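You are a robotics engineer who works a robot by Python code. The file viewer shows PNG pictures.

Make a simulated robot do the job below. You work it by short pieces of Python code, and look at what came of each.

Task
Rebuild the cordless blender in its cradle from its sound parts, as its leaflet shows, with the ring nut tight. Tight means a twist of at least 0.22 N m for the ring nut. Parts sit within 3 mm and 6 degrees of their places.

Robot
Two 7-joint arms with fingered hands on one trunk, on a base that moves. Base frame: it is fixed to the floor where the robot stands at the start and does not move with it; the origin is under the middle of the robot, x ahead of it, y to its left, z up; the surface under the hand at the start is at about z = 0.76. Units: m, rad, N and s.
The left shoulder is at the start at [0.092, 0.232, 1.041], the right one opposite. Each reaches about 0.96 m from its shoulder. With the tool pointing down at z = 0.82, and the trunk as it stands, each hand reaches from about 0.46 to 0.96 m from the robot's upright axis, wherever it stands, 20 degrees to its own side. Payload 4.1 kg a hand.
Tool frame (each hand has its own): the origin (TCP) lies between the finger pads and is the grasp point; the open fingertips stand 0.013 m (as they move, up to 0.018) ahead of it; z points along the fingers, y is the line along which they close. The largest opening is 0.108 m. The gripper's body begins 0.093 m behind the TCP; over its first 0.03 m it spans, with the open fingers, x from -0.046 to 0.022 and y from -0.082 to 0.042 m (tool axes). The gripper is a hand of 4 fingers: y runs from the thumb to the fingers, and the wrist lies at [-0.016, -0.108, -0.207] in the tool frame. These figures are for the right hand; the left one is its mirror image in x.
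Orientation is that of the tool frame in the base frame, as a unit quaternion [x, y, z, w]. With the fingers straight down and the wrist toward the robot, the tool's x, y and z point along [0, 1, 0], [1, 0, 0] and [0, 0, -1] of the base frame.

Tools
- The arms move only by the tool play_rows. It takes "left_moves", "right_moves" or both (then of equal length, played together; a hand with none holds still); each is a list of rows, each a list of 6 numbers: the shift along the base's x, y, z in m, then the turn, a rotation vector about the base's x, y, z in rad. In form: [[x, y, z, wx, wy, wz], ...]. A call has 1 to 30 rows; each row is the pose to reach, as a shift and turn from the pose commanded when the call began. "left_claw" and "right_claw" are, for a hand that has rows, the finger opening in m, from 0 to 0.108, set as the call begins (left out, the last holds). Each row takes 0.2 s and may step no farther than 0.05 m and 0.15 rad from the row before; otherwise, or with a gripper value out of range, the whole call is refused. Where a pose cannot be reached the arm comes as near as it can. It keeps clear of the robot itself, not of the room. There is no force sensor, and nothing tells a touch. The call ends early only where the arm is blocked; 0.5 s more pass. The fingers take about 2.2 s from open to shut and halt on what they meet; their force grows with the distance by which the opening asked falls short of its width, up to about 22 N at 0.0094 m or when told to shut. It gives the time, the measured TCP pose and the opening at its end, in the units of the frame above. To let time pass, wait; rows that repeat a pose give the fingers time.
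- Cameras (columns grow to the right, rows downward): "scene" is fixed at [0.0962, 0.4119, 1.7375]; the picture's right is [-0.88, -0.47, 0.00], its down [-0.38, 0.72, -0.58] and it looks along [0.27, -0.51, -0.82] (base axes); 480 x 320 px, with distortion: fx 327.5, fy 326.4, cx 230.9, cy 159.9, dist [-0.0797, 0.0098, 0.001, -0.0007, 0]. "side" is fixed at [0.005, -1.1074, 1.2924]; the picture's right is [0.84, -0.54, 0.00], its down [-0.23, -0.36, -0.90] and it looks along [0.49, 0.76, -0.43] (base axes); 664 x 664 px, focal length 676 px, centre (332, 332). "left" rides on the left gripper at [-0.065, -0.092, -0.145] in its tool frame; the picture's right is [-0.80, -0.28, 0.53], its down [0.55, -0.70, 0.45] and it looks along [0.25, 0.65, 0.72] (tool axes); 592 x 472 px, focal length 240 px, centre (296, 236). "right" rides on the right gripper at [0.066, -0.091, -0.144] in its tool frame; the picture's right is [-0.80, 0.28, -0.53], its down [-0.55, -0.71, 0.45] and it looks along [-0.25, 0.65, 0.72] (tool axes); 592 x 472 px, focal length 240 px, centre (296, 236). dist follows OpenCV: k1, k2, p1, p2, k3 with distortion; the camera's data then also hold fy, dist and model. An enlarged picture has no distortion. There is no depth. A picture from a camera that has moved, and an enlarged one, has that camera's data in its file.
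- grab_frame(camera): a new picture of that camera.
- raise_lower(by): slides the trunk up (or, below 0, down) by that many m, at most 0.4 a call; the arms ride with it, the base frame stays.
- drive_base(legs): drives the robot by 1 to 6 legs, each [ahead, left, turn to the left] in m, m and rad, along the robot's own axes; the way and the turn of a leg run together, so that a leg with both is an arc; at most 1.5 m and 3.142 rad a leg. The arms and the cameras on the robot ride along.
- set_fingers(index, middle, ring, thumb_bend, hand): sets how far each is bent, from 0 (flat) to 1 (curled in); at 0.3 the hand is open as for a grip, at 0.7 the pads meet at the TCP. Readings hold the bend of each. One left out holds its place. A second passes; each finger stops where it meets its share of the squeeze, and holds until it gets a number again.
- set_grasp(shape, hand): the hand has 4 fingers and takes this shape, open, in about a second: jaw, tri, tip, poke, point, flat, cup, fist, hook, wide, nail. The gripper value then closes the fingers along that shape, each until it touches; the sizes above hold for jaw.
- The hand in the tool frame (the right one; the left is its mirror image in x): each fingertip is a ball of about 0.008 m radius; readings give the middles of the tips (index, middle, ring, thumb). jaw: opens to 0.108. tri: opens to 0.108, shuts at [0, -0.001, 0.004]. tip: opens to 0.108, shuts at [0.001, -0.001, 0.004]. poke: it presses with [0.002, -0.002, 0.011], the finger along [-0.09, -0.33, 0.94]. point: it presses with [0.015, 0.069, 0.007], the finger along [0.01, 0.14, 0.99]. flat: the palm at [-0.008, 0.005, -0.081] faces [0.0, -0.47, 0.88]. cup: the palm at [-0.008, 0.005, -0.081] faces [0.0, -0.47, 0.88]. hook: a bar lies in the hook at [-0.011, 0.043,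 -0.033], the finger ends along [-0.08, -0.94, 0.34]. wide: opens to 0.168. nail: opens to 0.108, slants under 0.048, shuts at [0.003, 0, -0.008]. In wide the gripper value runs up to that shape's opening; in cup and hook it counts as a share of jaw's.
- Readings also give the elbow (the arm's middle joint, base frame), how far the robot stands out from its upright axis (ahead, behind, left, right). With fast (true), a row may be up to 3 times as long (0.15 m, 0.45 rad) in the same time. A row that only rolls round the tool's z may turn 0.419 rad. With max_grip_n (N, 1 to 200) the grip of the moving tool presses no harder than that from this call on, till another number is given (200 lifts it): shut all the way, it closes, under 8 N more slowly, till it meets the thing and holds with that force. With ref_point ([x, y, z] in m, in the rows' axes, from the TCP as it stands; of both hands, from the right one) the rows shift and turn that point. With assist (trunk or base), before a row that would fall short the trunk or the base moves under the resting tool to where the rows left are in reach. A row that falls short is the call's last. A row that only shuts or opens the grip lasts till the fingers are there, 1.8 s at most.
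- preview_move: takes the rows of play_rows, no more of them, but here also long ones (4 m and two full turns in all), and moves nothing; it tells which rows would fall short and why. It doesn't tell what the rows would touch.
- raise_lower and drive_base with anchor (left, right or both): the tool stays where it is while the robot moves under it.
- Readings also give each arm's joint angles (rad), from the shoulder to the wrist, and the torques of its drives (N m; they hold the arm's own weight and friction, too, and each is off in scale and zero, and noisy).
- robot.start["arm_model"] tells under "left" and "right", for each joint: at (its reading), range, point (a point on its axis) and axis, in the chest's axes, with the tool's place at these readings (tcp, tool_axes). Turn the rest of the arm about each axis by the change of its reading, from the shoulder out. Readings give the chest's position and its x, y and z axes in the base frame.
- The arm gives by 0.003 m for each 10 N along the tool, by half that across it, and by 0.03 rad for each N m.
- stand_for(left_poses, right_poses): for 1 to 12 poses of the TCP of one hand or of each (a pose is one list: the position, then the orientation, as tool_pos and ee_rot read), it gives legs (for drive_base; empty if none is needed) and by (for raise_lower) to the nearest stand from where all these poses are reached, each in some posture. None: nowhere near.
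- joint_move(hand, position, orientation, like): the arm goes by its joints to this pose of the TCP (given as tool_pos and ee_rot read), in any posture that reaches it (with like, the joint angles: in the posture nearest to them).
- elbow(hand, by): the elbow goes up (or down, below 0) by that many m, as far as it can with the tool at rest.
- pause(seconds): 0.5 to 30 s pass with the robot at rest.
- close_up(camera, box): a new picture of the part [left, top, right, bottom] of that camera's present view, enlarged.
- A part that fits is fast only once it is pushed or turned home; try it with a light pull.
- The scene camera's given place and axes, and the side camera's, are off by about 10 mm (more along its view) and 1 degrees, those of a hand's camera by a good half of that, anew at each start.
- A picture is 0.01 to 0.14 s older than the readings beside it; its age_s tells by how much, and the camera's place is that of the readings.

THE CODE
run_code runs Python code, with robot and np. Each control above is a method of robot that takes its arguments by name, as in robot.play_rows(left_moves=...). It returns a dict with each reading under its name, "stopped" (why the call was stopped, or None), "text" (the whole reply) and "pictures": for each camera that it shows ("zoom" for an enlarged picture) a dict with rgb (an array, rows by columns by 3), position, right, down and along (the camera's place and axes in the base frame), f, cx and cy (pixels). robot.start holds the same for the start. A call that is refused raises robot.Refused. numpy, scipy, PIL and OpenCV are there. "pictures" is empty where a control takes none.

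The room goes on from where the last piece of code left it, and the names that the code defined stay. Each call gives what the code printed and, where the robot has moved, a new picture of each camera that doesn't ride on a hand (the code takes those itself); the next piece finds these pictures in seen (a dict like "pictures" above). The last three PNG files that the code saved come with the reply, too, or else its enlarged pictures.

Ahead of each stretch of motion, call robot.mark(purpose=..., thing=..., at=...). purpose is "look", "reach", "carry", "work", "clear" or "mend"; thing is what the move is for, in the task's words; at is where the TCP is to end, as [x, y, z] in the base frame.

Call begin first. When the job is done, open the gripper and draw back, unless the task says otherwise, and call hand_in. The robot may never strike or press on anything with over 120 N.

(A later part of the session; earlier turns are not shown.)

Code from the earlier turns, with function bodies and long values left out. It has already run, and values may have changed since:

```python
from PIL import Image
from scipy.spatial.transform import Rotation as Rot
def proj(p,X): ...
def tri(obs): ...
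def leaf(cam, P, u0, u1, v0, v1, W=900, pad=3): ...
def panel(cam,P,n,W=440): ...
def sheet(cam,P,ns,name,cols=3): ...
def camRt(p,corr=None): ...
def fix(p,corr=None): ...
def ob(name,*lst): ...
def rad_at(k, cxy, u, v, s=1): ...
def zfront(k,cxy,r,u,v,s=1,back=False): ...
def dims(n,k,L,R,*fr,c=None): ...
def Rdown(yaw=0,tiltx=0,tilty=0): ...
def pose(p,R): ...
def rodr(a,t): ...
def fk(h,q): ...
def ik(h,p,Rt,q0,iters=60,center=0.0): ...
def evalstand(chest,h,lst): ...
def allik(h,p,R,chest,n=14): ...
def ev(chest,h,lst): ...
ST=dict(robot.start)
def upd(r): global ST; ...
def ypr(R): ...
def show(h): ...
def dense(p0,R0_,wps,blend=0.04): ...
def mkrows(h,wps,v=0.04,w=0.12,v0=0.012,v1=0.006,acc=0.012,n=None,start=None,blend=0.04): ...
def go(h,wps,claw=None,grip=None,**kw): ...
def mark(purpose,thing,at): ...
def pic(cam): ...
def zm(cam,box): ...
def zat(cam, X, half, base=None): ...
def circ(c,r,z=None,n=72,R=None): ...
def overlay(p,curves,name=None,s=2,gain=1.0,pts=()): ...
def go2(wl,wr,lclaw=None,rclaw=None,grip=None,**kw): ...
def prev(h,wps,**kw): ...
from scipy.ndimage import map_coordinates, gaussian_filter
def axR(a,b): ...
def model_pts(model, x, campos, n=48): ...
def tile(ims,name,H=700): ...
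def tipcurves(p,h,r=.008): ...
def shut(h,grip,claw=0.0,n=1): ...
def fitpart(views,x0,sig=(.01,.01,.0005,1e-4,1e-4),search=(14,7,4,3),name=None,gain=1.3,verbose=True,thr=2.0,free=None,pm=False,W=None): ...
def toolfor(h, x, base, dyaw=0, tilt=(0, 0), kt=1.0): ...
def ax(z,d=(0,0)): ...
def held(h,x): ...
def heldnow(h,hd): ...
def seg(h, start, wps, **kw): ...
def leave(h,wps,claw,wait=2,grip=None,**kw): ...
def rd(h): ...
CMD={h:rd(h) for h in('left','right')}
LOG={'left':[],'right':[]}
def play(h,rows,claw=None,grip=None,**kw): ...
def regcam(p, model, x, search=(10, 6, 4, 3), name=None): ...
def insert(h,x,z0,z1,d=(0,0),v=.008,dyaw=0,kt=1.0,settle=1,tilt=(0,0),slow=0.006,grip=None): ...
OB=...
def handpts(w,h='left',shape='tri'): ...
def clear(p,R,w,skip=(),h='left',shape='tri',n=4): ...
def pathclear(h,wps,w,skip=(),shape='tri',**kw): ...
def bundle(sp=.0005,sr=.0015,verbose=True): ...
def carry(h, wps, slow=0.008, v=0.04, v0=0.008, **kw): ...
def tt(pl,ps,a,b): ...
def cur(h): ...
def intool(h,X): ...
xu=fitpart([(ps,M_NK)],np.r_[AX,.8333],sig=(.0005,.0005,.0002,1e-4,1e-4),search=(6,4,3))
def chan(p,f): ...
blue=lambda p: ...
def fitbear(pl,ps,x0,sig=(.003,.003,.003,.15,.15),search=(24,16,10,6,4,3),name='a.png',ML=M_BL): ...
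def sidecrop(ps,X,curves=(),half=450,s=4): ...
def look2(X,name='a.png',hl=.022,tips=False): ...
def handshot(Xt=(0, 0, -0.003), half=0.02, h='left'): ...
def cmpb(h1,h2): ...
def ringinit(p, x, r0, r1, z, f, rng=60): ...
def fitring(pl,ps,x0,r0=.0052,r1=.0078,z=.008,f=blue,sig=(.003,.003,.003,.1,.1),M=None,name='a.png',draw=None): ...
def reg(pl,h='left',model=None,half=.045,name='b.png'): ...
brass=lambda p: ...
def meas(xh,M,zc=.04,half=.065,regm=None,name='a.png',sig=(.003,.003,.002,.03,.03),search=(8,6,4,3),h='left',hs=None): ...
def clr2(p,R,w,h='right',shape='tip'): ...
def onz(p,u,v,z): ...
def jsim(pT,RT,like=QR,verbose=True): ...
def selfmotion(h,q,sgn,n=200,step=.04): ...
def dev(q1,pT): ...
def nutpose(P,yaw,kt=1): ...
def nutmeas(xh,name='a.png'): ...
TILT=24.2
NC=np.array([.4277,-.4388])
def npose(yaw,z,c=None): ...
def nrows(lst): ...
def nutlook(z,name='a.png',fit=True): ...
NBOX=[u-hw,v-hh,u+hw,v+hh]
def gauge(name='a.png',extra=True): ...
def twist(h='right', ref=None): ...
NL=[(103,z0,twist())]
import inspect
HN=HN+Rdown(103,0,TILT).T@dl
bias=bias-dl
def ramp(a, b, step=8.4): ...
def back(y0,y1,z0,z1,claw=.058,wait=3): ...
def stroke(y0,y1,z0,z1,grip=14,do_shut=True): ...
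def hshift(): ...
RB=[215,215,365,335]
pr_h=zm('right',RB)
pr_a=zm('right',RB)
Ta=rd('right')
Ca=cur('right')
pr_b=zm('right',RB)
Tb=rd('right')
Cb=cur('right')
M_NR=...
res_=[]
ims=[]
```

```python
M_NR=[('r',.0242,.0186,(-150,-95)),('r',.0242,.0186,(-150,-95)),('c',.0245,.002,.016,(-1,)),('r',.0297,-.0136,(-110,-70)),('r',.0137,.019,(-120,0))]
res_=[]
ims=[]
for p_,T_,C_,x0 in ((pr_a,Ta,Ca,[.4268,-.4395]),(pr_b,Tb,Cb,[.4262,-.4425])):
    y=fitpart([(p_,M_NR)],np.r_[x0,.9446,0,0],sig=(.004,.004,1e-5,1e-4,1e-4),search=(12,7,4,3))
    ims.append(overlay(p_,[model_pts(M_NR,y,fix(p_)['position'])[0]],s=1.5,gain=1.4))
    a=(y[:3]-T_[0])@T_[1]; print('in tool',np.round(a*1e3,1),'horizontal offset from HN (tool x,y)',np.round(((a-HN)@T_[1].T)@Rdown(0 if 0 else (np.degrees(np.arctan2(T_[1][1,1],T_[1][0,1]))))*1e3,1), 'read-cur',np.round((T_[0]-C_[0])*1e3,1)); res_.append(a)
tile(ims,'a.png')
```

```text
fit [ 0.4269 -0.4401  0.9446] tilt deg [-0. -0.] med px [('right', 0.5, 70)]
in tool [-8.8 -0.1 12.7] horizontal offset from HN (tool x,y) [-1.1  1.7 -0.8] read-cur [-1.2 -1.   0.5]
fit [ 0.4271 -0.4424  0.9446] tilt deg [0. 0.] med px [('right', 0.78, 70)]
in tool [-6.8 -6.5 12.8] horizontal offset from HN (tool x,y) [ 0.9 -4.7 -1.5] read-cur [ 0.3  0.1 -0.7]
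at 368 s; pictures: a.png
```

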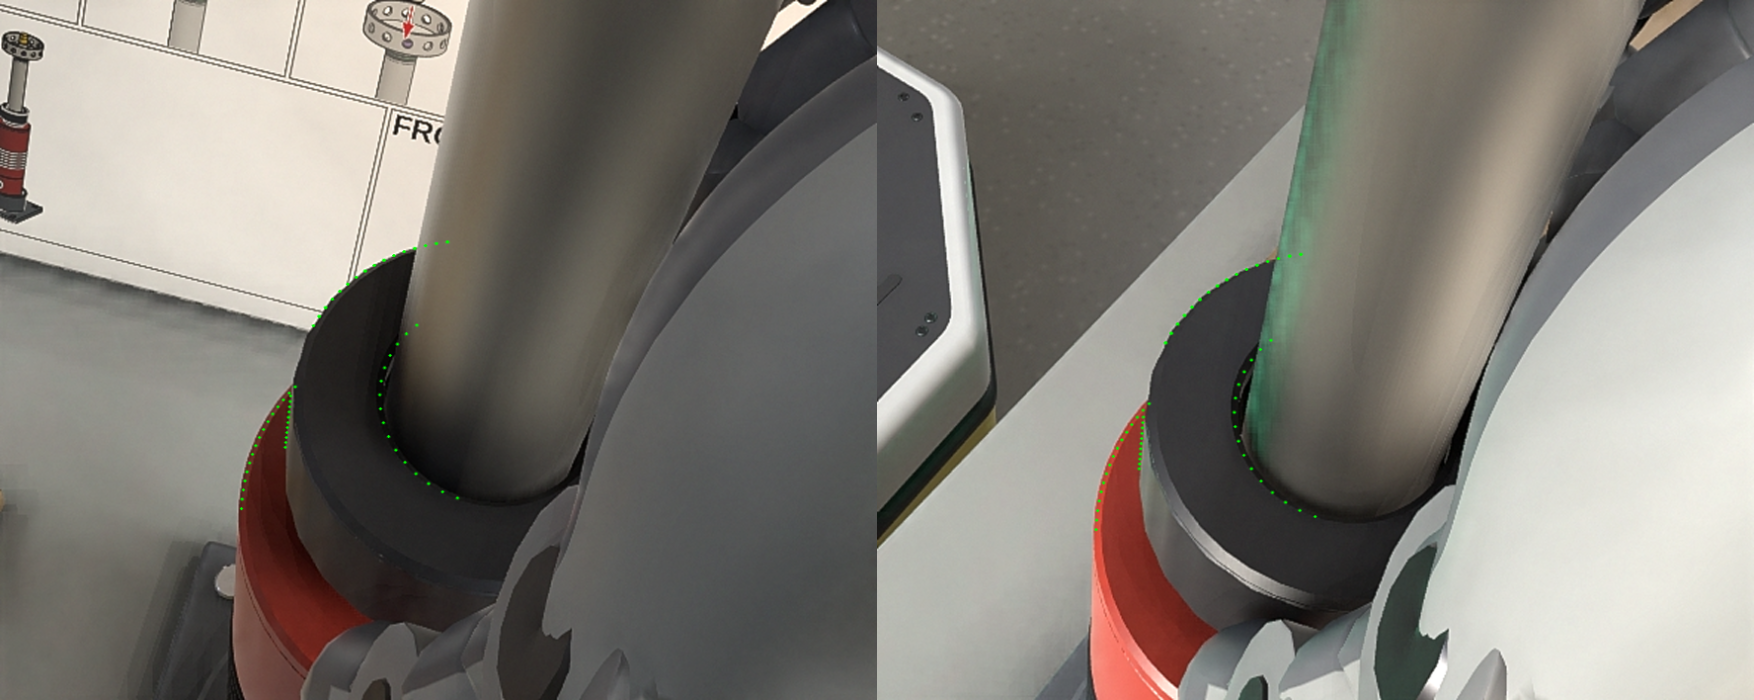

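```python
def rz2(y): a=np.radians(y); return np.array([[np.cos(a),-np.sin(a)],[np.sin(a),np.cos(a)]])
def recentre(d104,dm8):
    global HN,bias
    A=np.block([[np.eye(2),rz2(104)],[np.eye(2),rz2(-8)]]); s=np.linalg.solve(A,np.r_[d104,dm8]*1e-3)
    bias=bias-np.r_[s[:2],0]; HN=HN-Rdown(0,0,TILT).T@np.r_[s[2:],0]; print('s,t',np.round(s*1e3,2))
o1=npose(104,.944)[0];o2=npose(-8,.944)[0]
recentre([-.06,-2.7],[2.46,-1.15])
print((npose(104,.944)[0]-o1)*1e3,(npose(-8,.944)[0]-o2)*1e3,HN,bias)
mark('work','ring nut',npose(-8,.9428)[0])
r=play('right',nrows([(104,.9436)]*6),claw=0,grip=14); print(r['right_fingertips'][0],r['right_fingertips'][3]); pl=hshift()
r=stroke(104,-8,.9436,.9428,do_shut=False); pl=hshift(); pr_h=zm('right',RB)
r=back(-8,104,.9428,.9430)
z=gauge('a.png')
```

```text
s,t [ 1.72 -2.77  0.5   1.71]
[-0.06 -2.7   0.  ] [ 2.46 -1.15  0.  ] [-0.0098 -0.0023  0.0132] [-0.0006  0.0018 -0.0003]
  read-cmd mm [ 0.7  0.9 -0.6] mrad [2.9 4.4 1. ]
[0.0003, 0.0261, 0.0044] [-0.0029, -0.0318, 0.0032]
  cam shift mm [ 0.1  -0.3   1.47]
  read-cmd mm [-0.5 -0.2  0.3] mrad [ 3.3  0.9 -0.5]
right t 373.7 [ 0.431  -0.4374  0.9591] ypr [-8.   0.  24.2] w 0.0414 tip q [ 1.01  1.24 -0.94  2.31  0.9  -1.17  1.67] elb [0.1272, -0.8079, 1.0913]
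[0.0004, 0.0262, 0.004] [-0.0029, -0.0307, 0.0023] [19.87, 9.53, 9.49, -0.22, -1.49, 0.31, -0.02]
  cam shift mm [-0.28 -0.26  1.27]
  read-cmd mm [-0.3  0.2  1. ] mrad [ 6.6  2.9 -1.7]
right t 378.6 [ 0.4243 -0.4392  0.9593] ypr [104.   -0.   24.2] w 0.0599 tip q [ 1.25  0.82 -0.81  1.37  2.16 -1.8  -0.73] elb [0.2418, -0.6828, 1.0968]
  cam shift mm [-0.41 -0.39  1.44]
nut bottom z 0.9467 score 1.50
at 379 s; pictures: scene, side, a.png
```

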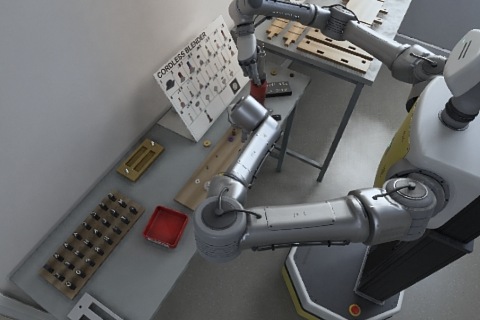

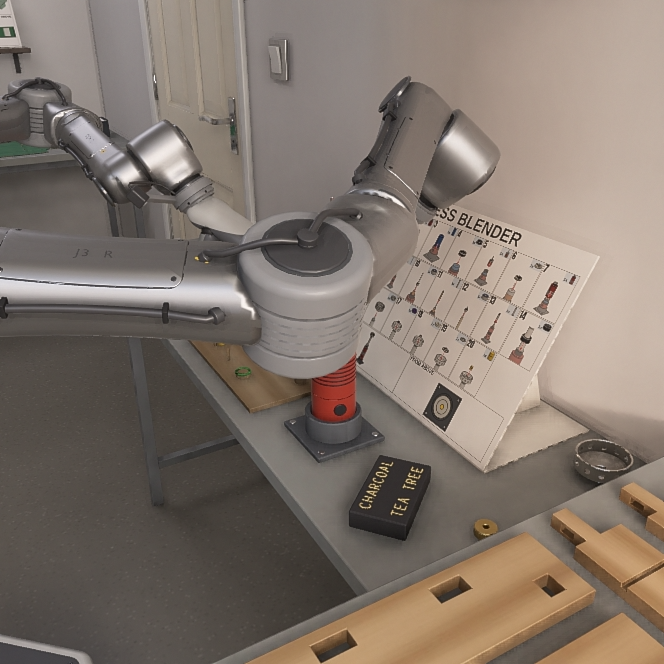

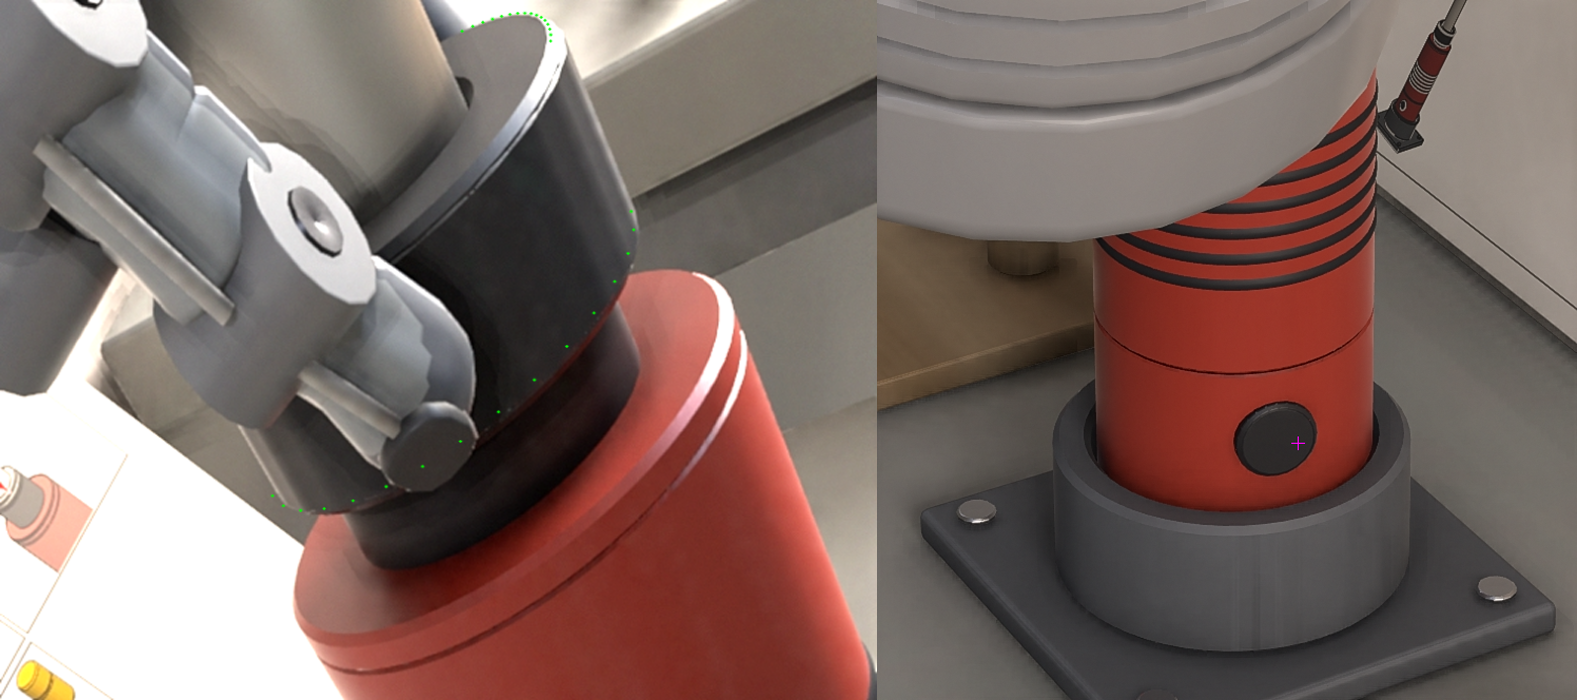

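```python
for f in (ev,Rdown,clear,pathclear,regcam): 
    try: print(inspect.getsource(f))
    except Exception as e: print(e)
def Rside(head,pitch):
    a=np.radians(head); b=np.radians(pitch)
    z=np.array([np.cos(a)*np.cos(b),np.sin(a)*np.cos(b),-np.sin(b)]); y=np.array([-np.sin(a),np.cos(a),0]); return np.stack([np.cross(y,z),y,z],1)
ch=np.array(ST['chest position']); print(ch, ST['left_joint angles'])
for head in (-50,-60,-70,-80,-90,-100):
    print(head,[np.round(ev(ch,'left',[(np.array([.428,-.438,.897]),Rside(head,p))]),2) for p in (0,10,20,30,45)])
print(Rside(-50,90).round(2),Rdown(-50).round(2))
```

```text
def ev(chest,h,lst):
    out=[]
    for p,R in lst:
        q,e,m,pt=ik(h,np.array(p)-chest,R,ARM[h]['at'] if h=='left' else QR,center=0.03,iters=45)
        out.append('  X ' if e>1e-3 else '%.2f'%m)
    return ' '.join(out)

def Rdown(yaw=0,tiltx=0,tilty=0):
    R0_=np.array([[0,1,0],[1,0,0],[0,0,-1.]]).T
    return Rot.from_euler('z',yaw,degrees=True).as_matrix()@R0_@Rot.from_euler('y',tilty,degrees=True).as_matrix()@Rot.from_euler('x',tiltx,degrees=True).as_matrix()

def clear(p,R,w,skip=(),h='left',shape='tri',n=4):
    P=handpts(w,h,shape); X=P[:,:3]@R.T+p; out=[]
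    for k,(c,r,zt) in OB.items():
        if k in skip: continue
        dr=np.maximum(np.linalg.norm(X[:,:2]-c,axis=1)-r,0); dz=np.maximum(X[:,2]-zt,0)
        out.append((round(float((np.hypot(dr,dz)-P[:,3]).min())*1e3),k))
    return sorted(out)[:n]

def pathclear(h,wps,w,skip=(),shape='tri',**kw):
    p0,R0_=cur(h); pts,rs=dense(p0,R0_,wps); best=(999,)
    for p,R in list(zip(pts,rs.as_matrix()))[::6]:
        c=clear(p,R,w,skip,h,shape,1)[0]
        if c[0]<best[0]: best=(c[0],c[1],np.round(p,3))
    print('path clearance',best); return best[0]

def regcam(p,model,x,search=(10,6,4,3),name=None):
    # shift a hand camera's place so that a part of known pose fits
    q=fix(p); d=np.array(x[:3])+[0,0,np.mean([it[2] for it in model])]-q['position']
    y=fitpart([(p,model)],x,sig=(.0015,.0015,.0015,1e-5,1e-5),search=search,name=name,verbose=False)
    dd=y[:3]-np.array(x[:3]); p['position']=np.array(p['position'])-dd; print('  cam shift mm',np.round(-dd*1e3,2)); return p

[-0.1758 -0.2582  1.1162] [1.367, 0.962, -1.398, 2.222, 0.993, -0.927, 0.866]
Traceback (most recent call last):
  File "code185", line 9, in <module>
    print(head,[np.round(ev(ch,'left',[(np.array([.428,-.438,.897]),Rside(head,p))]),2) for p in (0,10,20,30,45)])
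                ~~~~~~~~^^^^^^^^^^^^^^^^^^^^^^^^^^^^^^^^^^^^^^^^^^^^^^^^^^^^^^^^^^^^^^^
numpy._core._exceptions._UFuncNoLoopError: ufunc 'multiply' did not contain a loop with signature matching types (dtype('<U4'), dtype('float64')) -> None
at 379 s; pictures: none, as the robot has not moved
```

```python
for head in (-50,-60,-70,-80,-90,-100):
    print(head,[ev(ch,'left',[(np.array([.428,-.438,.897]),Rside(head,p))]) for p in (0,10,20,30,45)])
print(Rside(-50,90).round(2),Rdown(-50).round(2))
print(OB.keys())
```

```text
-50 ['0.24', '0.34', '0.37', '0.37', '0.26']
-60 ['0.30', '0.40', '0.45', '0.46', '0.38']
-70 ['0.36', '0.47', '0.53', '0.56', '0.54']
-80 ['0.45', '0.55', '0.61', '0.63', '0.62']
-90 ['0.56', '0.64', '0.68', '0.64', '0.63']
-100 ['0.69', '0.74', '0.71', '0.68', '0.66']
[[-0.64  0.77  0.  ]
 [ 0.77  0.64 -0.  ]
 [-0.    0.   -1.  ]] [[ 0.77  0.64  0.  ]
 [ 0.64 -0.77  0.  ]
 [ 0.    0.   -1.  ]]
dict_keys(['stand', 'cap', 'blade', 'washer', 'seal', 'oring', 'brass1', 'pegm', 'pegc', 'pegb', 'stack', 'stack3', 'neck', 'coupin', 'shaftin', 'bear1', 'pegs', 'coupeg'])
at 379 s; pictures: none, as the robot has not moved
```

```python
HC=np.array([.4285,-.4385,.897]); RL=Rside(-100,15); HH=np.array([.002,-.001,.003])   # housing axis in the tool
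pL=HC-RL@HH; pre=pL-RL[:,2]*.075
wps=[(pre+[0,.02,0],Rside(-100,22)),(pre,RL),(pL,RL)]
wps=[(pre,RL),(pL,RL)]
rows=mkrows('left',wps,v=.04,w=.13); print(len(rows)); prev('left',wps,v=.04,w=.13); pathclear('left',wps,.1,skip=('stack','stack3','neck','coupin','shaftin','bear1'))
# distance between the hands over the strokes
PL_=handpts(.06,'left','tri'); XL=PL_[:,:3]@RL.T+pL
for yw in (-8,20,50,80,104):
    p_,R_=npose(yw,.940); PR_=handpts(.06,'right','tip'); XR=PR_[:,:3]@R_.T+p_
    D=np.linalg.norm(XL[:,None]-XR[None],axis=2)-PL_[:,3][:,None]-PR_[:,3][None]; print(yw,round(D.min()*1e3))
```

```text
17
every row is in reach
left fingertips at the last pose, as now bent (base frame): [[0.461, -0.449, 0.907], [0.462, -0.444, 0.889], [0.433, -0.371, 0.889], [0.397, -0.433, 0.896]]
path clearance (86, 'stand', array([ 0.43 , -0.435,  0.9  ]))
-8 24
20 22
50 26
80 38
104 36
at 379 s; pictures: scene, side
```

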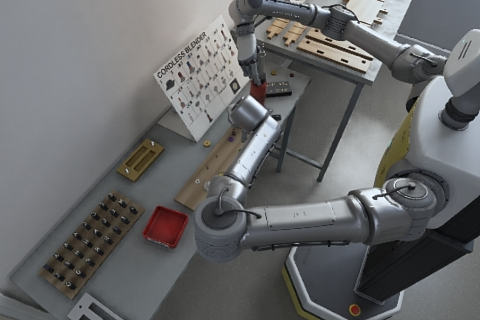

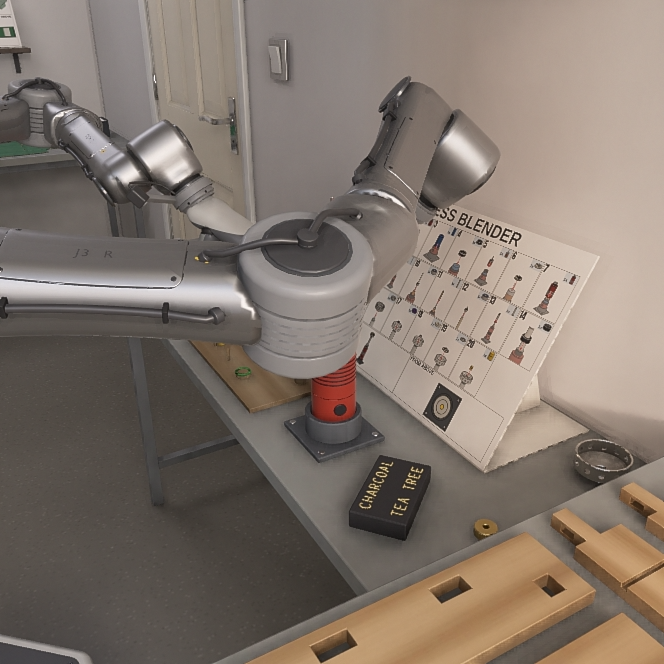

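```python
HC[2]=.895; pL=HC-RL@HH; pre=pL-RL[:,2]*.075
mark('reach','upper housing',pL)
r=go('left',[(pre,RL),(pL,RL)],claw=.096,v=.04,w=.13)
pl=pic('left'); Image.fromarray(pl['rgb']).resize((1184,944)).save('a.png')
pc=zat('scene',ax(.9),.06); ps=zat('side',ax(.86),.07); pz=zat('left',ax(.925),.05)
tile([pc['rgb'],ps['rgb'],pz['rgb']],'b.png')
```

```text
read-cmd mm [-0.9  0.9  0.8] mrad [-5.6  1.5 -2.8]
left t 382.4 [ 0.4299 -0.4363  0.8977] ypr [ -9.93   0.09 -74.93] w 0.0973 tri q [ 0.69  0.32 -0.89  1.8   0.55 -0.52  1.63] elb [0.1579, 0.0474, 0.8433]
at 382 s; pictures: scene, side, a.png, b.png
```

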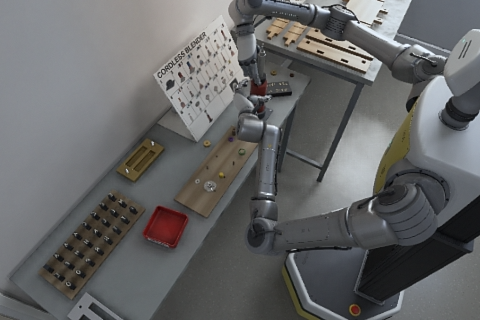

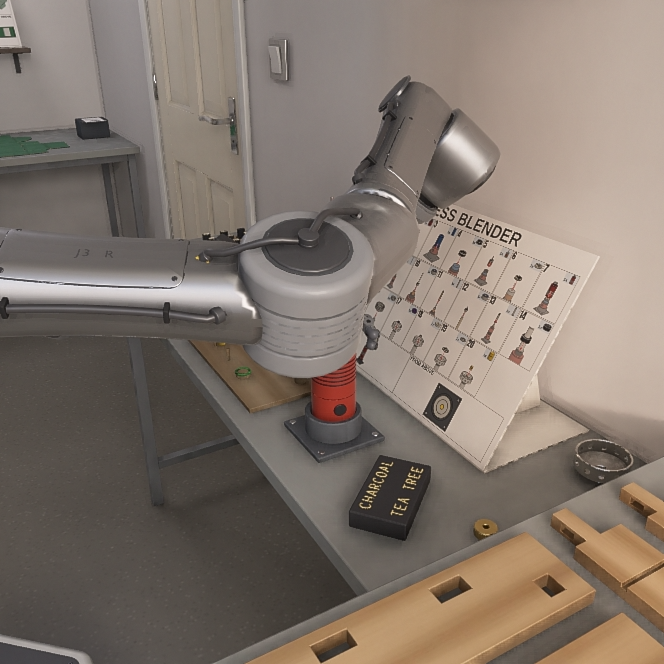

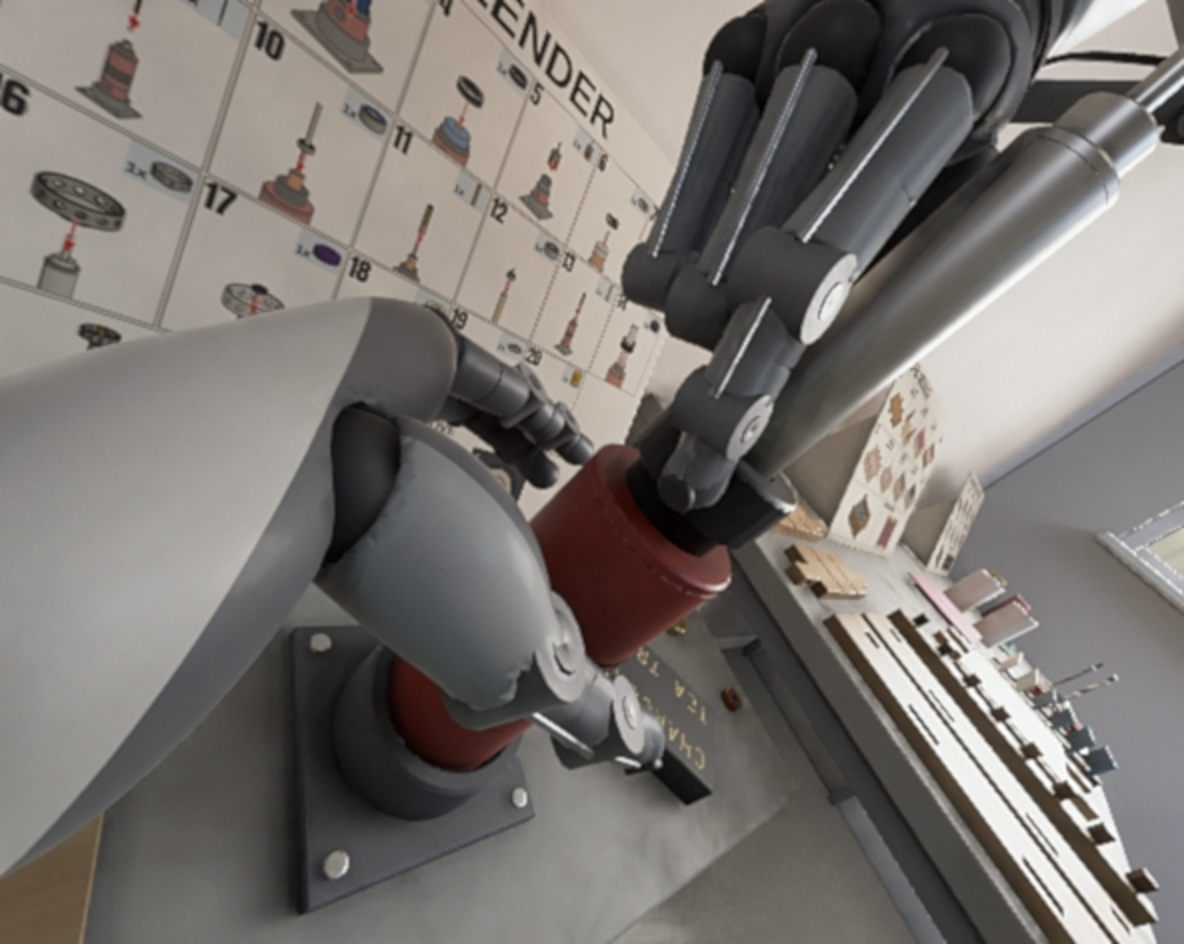

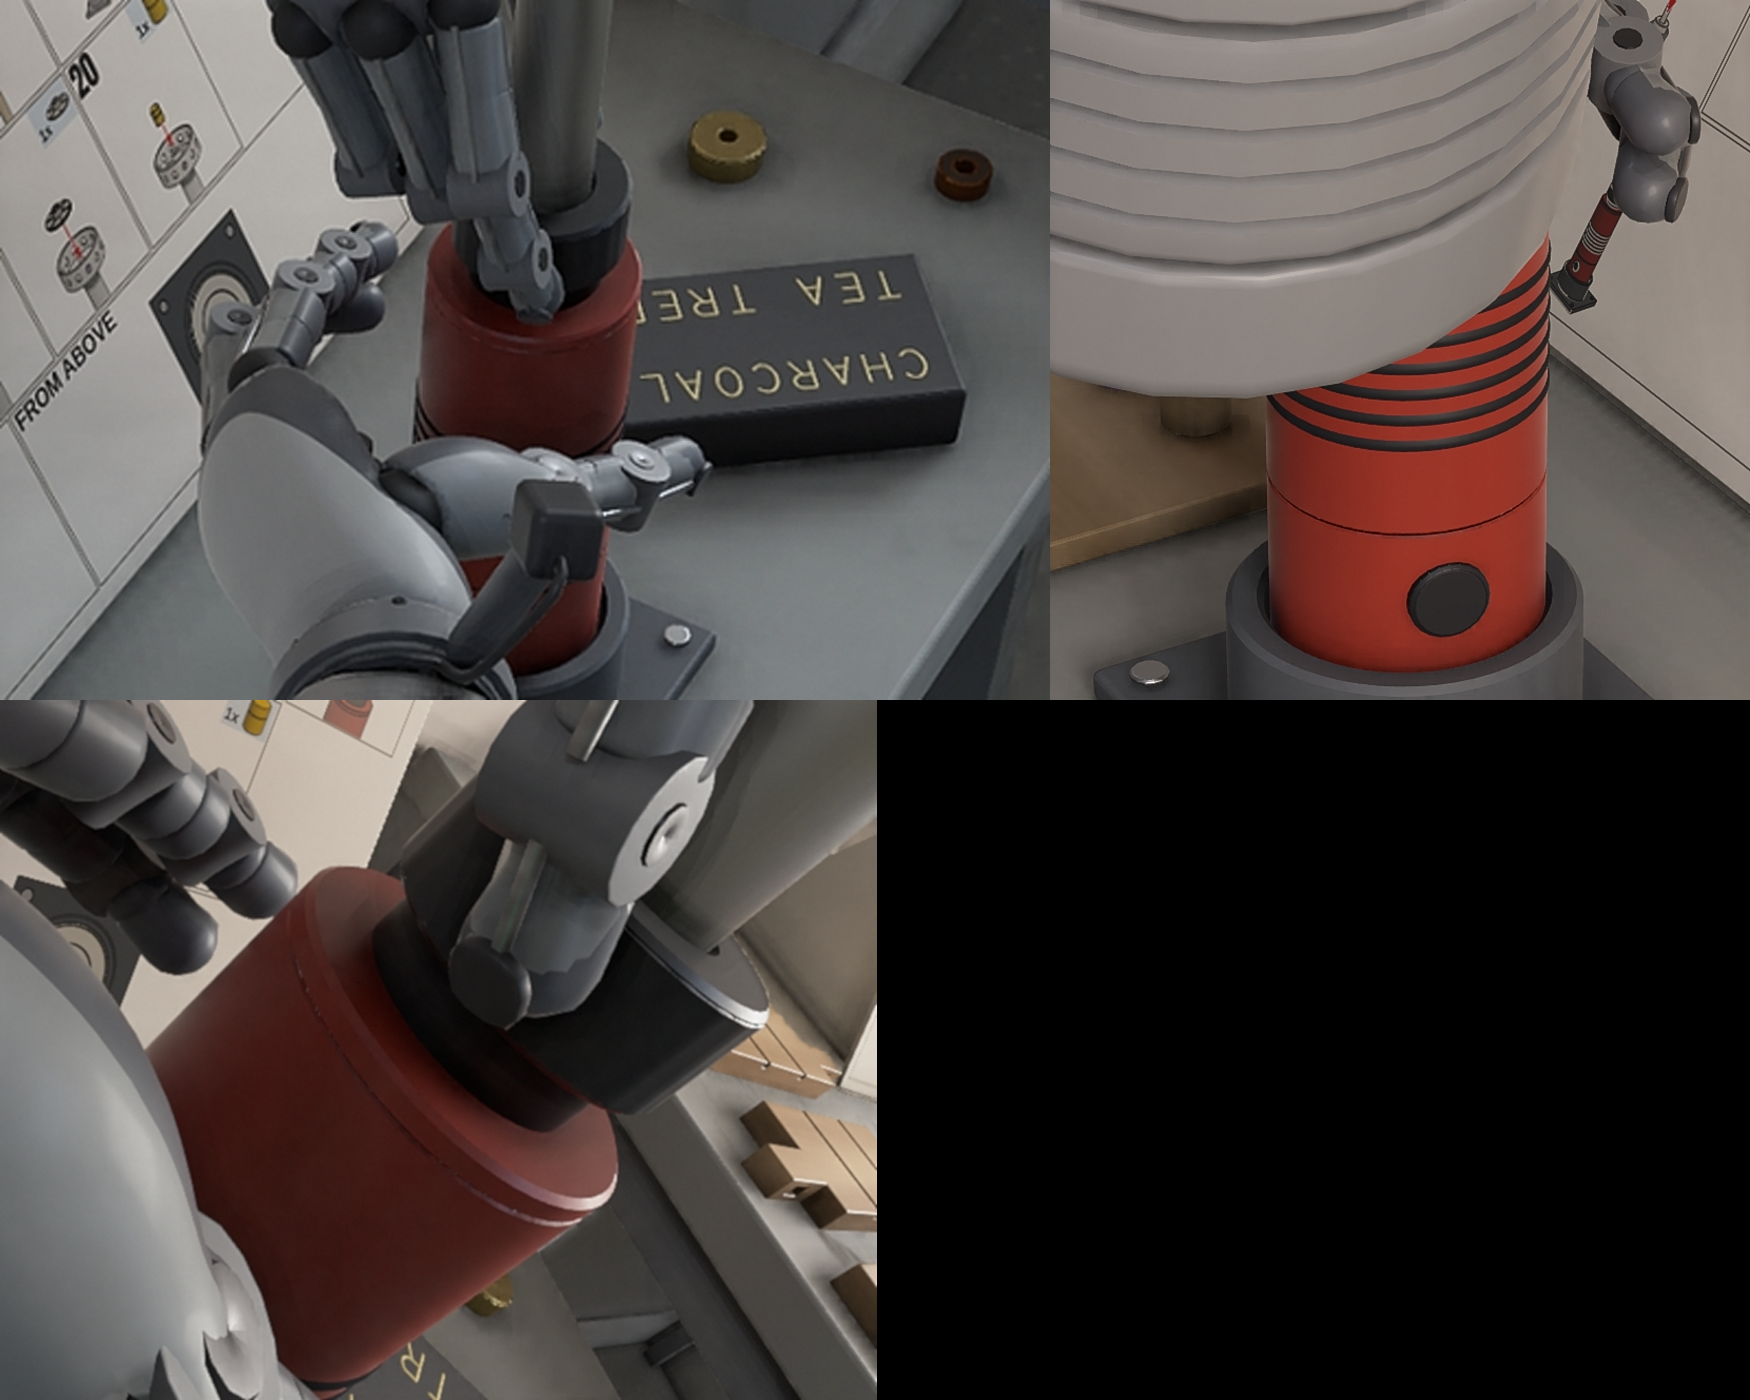

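```python
M_HS=[('r',.0297,.0977,(-120,-70)),('r',.0297,.0977,(70,115)),('c',.03,.065,.094),('r',.03,.0927,(-80,80))]
y=fitpart([(pz,M_HS)],xu,sig=(.002,.002,.002,1e-5,1e-5),search=(16,8,5,3),name='a.png',gain=1.8)
print(intool('left',np.r_[y[:2],.895]), ST['left_fingertips'])
y2=fitpart([(ps,[('c',.03,-.02,.012),('r',.03,0,(-80,80))]),(pc,[('c',.03,.055,.09)])],xu,sig=(.002,.002,.002,1e-5,1e-5),search=(10,6,4,3),name='b.png')
```

```text
fit [ 0.4281 -0.438   0.8335] tilt deg [-0.  0.] med px [('left', 0.34, 94)]
[ 1.7 -0.9  3.1  2.1 -1.4  2.6] [[-0.0094, 0.055, 0.0032], [0.0102, 0.0543, 0.0036], [0.0272, -0.0076, -0.0602], [0.0066, -0.0551, 0.0031]]
fit [ 0.4284 -0.4396  0.8334] tilt deg [-0.  0.] med px [('side', 0.31, 68), ('scene', 0.2, 58)]
at 382 s; pictures: a.png, b.png
```

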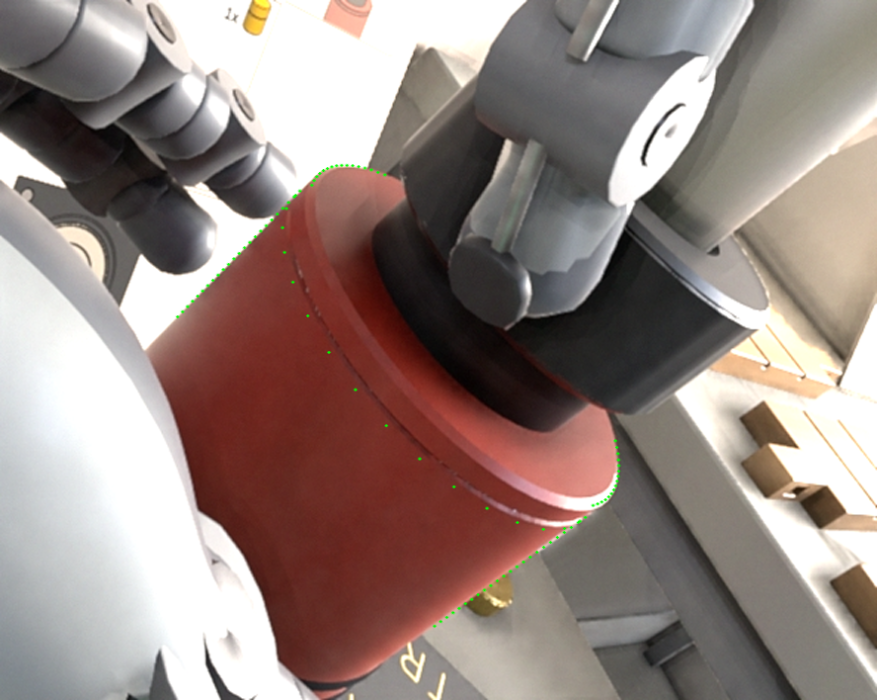

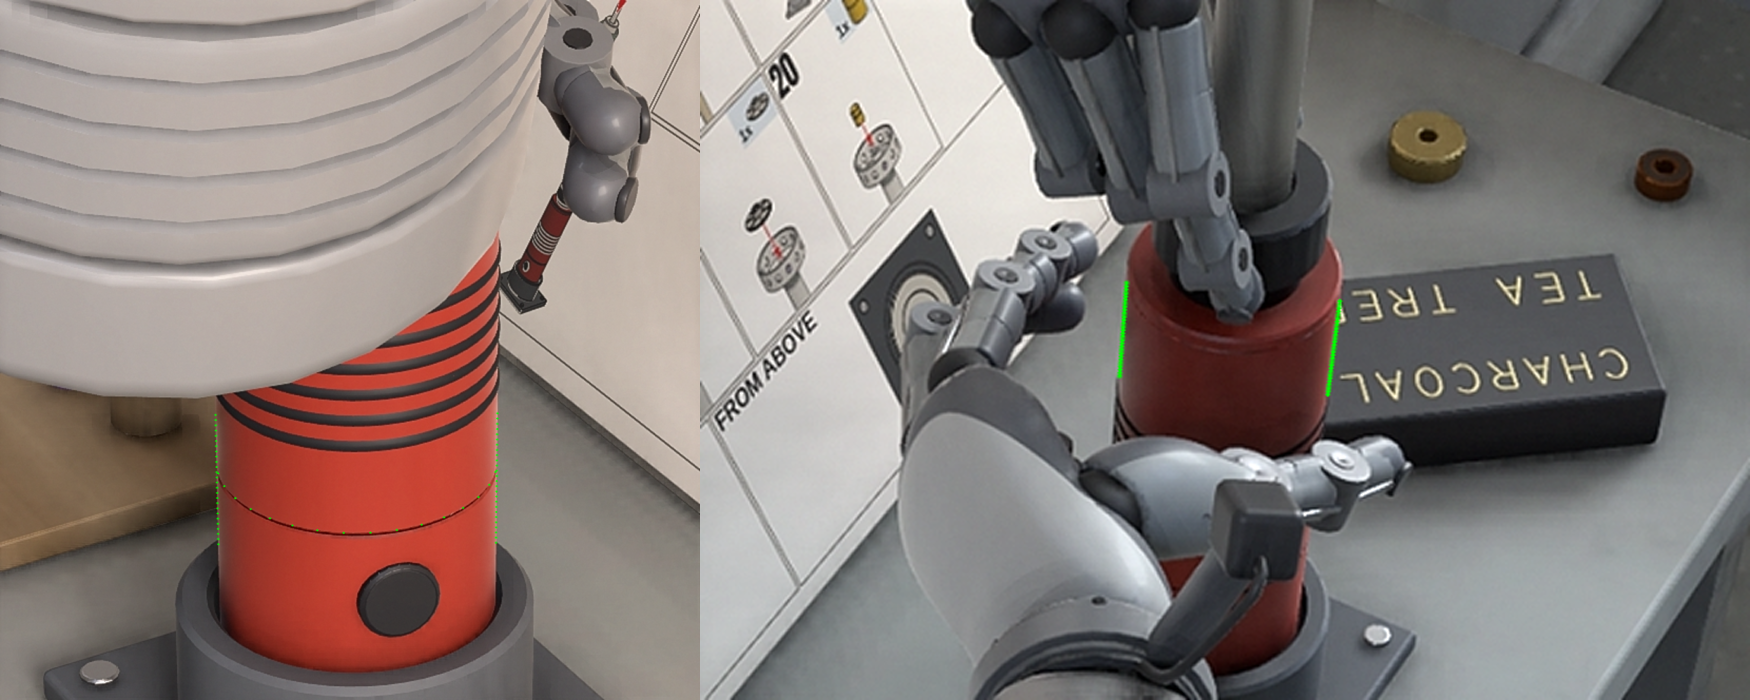

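```python
def play2(lr,rr,lc=None,rc=None,grip=None):
    a=dict(left_moves=[[float(x) for x in r] for r in lr],right_moves=[[float(x) for x in r] for r in rr])
    if lc is not None: a['left_claw']=float(lc)
    if rc is not None: a['right_claw']=float(rc)
    if grip is not None: a['max_grip_n']=float(grip)
    r=upd(robot.play_rows(**a))
    for h,rows in (('left',lr),('right',rr)):
        l=np.array(rows[-1],float); CMD[h]=(CMD[h][0]+l[:3],Rot.from_rotvec(l[3:]).as_matrix()@CMD[h][1])
        p,R=rd(h); e=np.r_[p-CMD[h][0],Rot.from_matrix(R@CMD[h][1].T).as_rotvec()]; LOG[h].append(e)
        print(' ',h,'read-cmd mm',np.round(e[:3]*1e3,1),'mrad',np.round(e[3:]*1e3,1),'w',r[h+'_width'],r[h+'_fingertips'][0],r[h+'_fingertips'][3])
    return r
u,v=proj(fix(pic('left')),ax(.938)); NB2=[u-62,v-50,u+63,v+50]
def gauge2(name='a.png',z0=.944):
    pz=zm('left',NB2); q=fix(pz)
    y=fitpart([(pz,M_HS[:3])],xu,sig=(.002,.002,.002,1e-5,1e-5),search=(12,8,5,3),verbose=False)
    g_=gaussian_filter(np.sqrt(pz['rgb'].astype(float)),(1,1,0)); M=[('r',.0242,.0004,(35,88)),('r',.0238,.0190,(85,130)),('r',.0245,.0181,(35,80))]
    zs=np.arange(z0-.003,z0+.002,.00005); sc=[]
    for z in zs:
        P,T=model_pts(M,np.r_[y[:2],z+y[2]-xu[2],0,0],q['position']); a=proj(q,P+[0,0,.0003])-.5; b=proj(q,P-[0,0,.0003])-.5
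        sm=lambda X:np.stack([map_coordinates(g_[...,c_],[X[:,1],X[:,0]],order=1,mode='nearest') for c_ in range(3)],-1)
        sc.append(np.minimum(np.linalg.norm(sm(a)-sm(b),axis=1),4).mean())
    z=zs[np.argmax(sc)]; print('housing',np.round(y[:3],4),'nut bottom z %.4f score %.2f'%(z,max(sc)))
    ims=[overlay(pz,[model_pts(M,np.r_[y[:2],z+y[2]-xu[2],0,0],q['position'])[0],model_pts(M_HS[:3],y,q['position'])[0]],s=1.5,gain=1.8)]
    ps=zat('side',ax(.82),.04); a=np.radians(-94); ims.append(overlay(ps,[],s=1,pts=[ax(.8135)+[.031*np.cos(a),.031*np.sin(a),0]]))
    tile(ims,name); GP.append(pz); return z
GP=[]
zn=gauge2('a.png')
mark('work','ring nut',npose(-8,.9424)[0])
r=play2([[0]*6],[[0]*6],0,0,grip=200)
ys=ramp(104,-8); f_=(ys-104)/(-112)
p0,R0=cur('left'); hc=p0+R0@np.array([.002,-.0012,.003])
lr=[]
for k in f_:
    Rz=Rot.from_euler('z',11*k,degrees=True); lr.append(list(hc+Rz.apply(p0-hc)-p0)+list(Rz.as_rotvec()))
r=play2(lr,nrows(list(zip(ys,.9430-.0006*f_))))
r=back(-8,104,.9424,.9426)
zn=gauge2('b.png')
```

```text
housing [ 0.4279 -0.4377  0.8334] nut bottom z 0.9433 score 1.76
  left read-cmd mm [-0.5  0.5  1.2] mrad [-5.3  1.7 -4.9] w 0.0508 [-0.0086, 0.0327, 0.0039] [0.0039, -0.0369, 0.0026]
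  right read-cmd mm [-0.6 -0.   0.7] mrad [ 3.   0.  -1.1] w 0.0413 [-0.0004, 0.0263, 0.0042] [-0.0029, -0.0313, 0.0034]
  left read-cmd mm [-0.2 -0.1  1. ] mrad [ 2.4  3.1 -5.7] w 0.0492 [-0.0099, 0.0317, 0.005] [0.0039, -0.0369, 0.0026]
  right read-cmd mm [-0.5  0.7  0.1] mrad [4.8 1.6 2.5] w 0.0365 [-0.0006, 0.0243, 0.0046] [-0.0029, -0.0313, 0.0034]
  read-cmd mm [-0.1  0.5 -1.1] mrad [3.3 0.5 1.1]
right t 393.5 [ 0.4243 -0.4392  0.9589] ypr [104.   -0.   24.2] w 0.0604 tip q [ 1.28  0.84 -0.87  1.36  2.19 -1.77 -0.76] elb [0.2425, -0.6824, 1.106]
housing [ 0.4269 -0.4386  0.8319] nut bottom z 0.9424 score 1.96
at 394 s; pictures: scene, side, a.png, b.png
```

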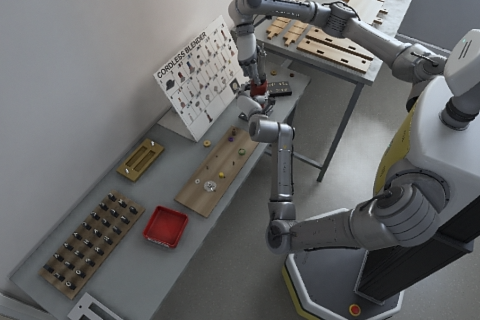

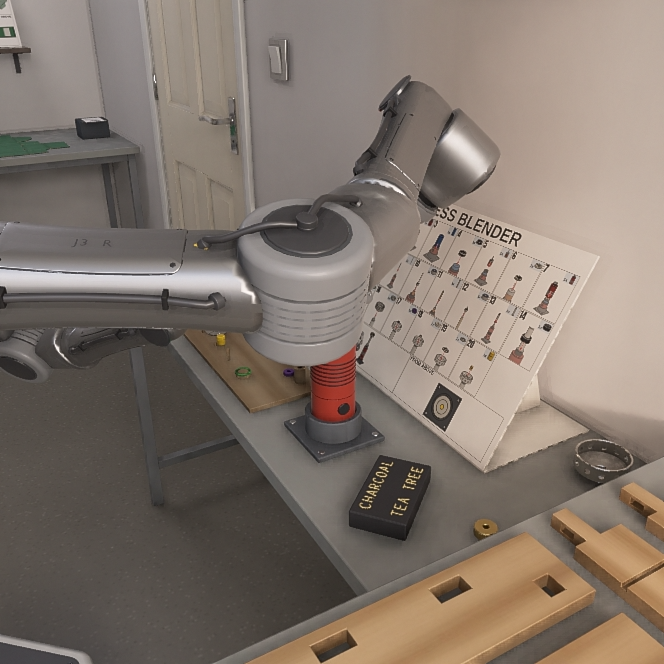

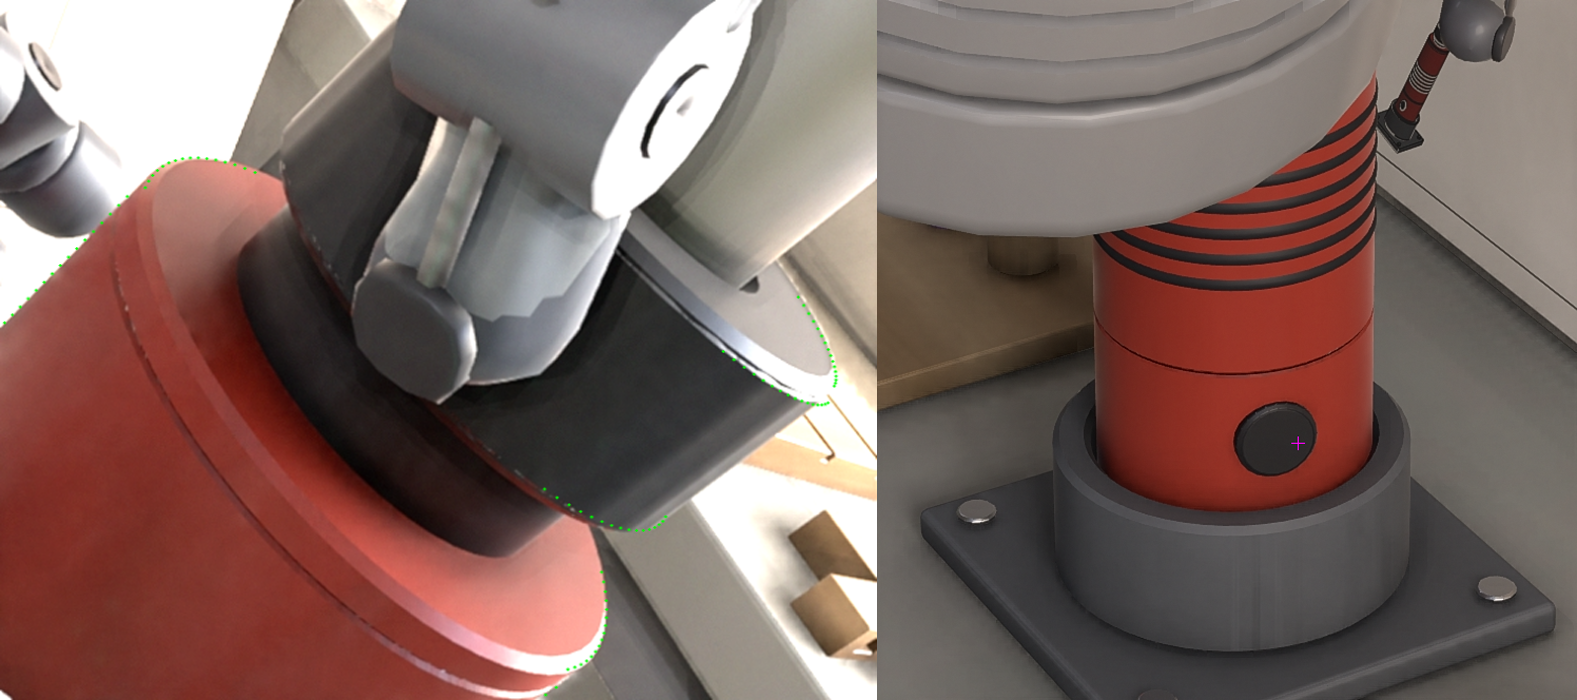

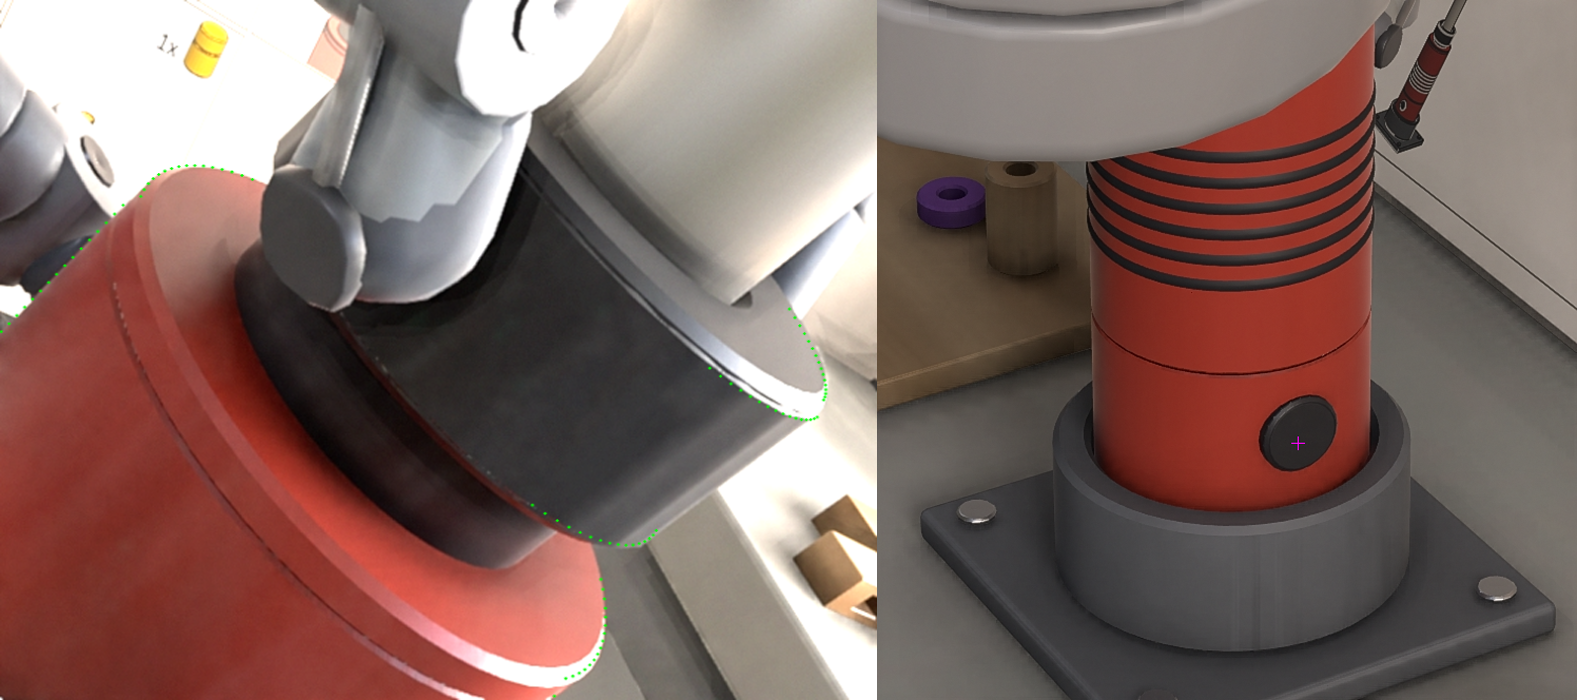

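```python
def hpose(name='b.png'):
    ps=zat('side',ax(.85),.065); pc=zat('scene',ax(.91),.04)
    y=fitpart([(ps,[('c',.03,-.025,.012),('r',.03,0,(-80,80))]),(pc,[('c',.03,.075,.094),('r',.0297,.0977,(70,110)),('r',.0297,.0977,(-110,-70))])],xu,sig=(.002,.002,.001,.02,.02),search=(10,6,4,3),name=name)
    print('axis at 0.895',y[:3]+axR(y[3],y[4])@[0,0,.062]); return y
y=hpose()
ps=zat('side',ax(.79),.06); pc=zat('scene',ax(.79),.05); tile([ps['rgb'],pc['rgb']],'a.png')
print(ST['chest position'],cur('left')[0],rd('left')[0])
```

```text
fit [ 0.4281 -0.439   0.8332] tilt deg [-0.14 -0.05] med px [('side', 0.33, 76), ('scene', 0.5, 62)]
axis at 0.895 [ 0.4279 -0.4391  0.8952]
[-0.1759, -0.2599, 1.1145] [ 0.4295 -0.4361  0.8977] [ 0.4302 -0.4351  0.8967]
at 394 s; pictures: b.png, a.png
```

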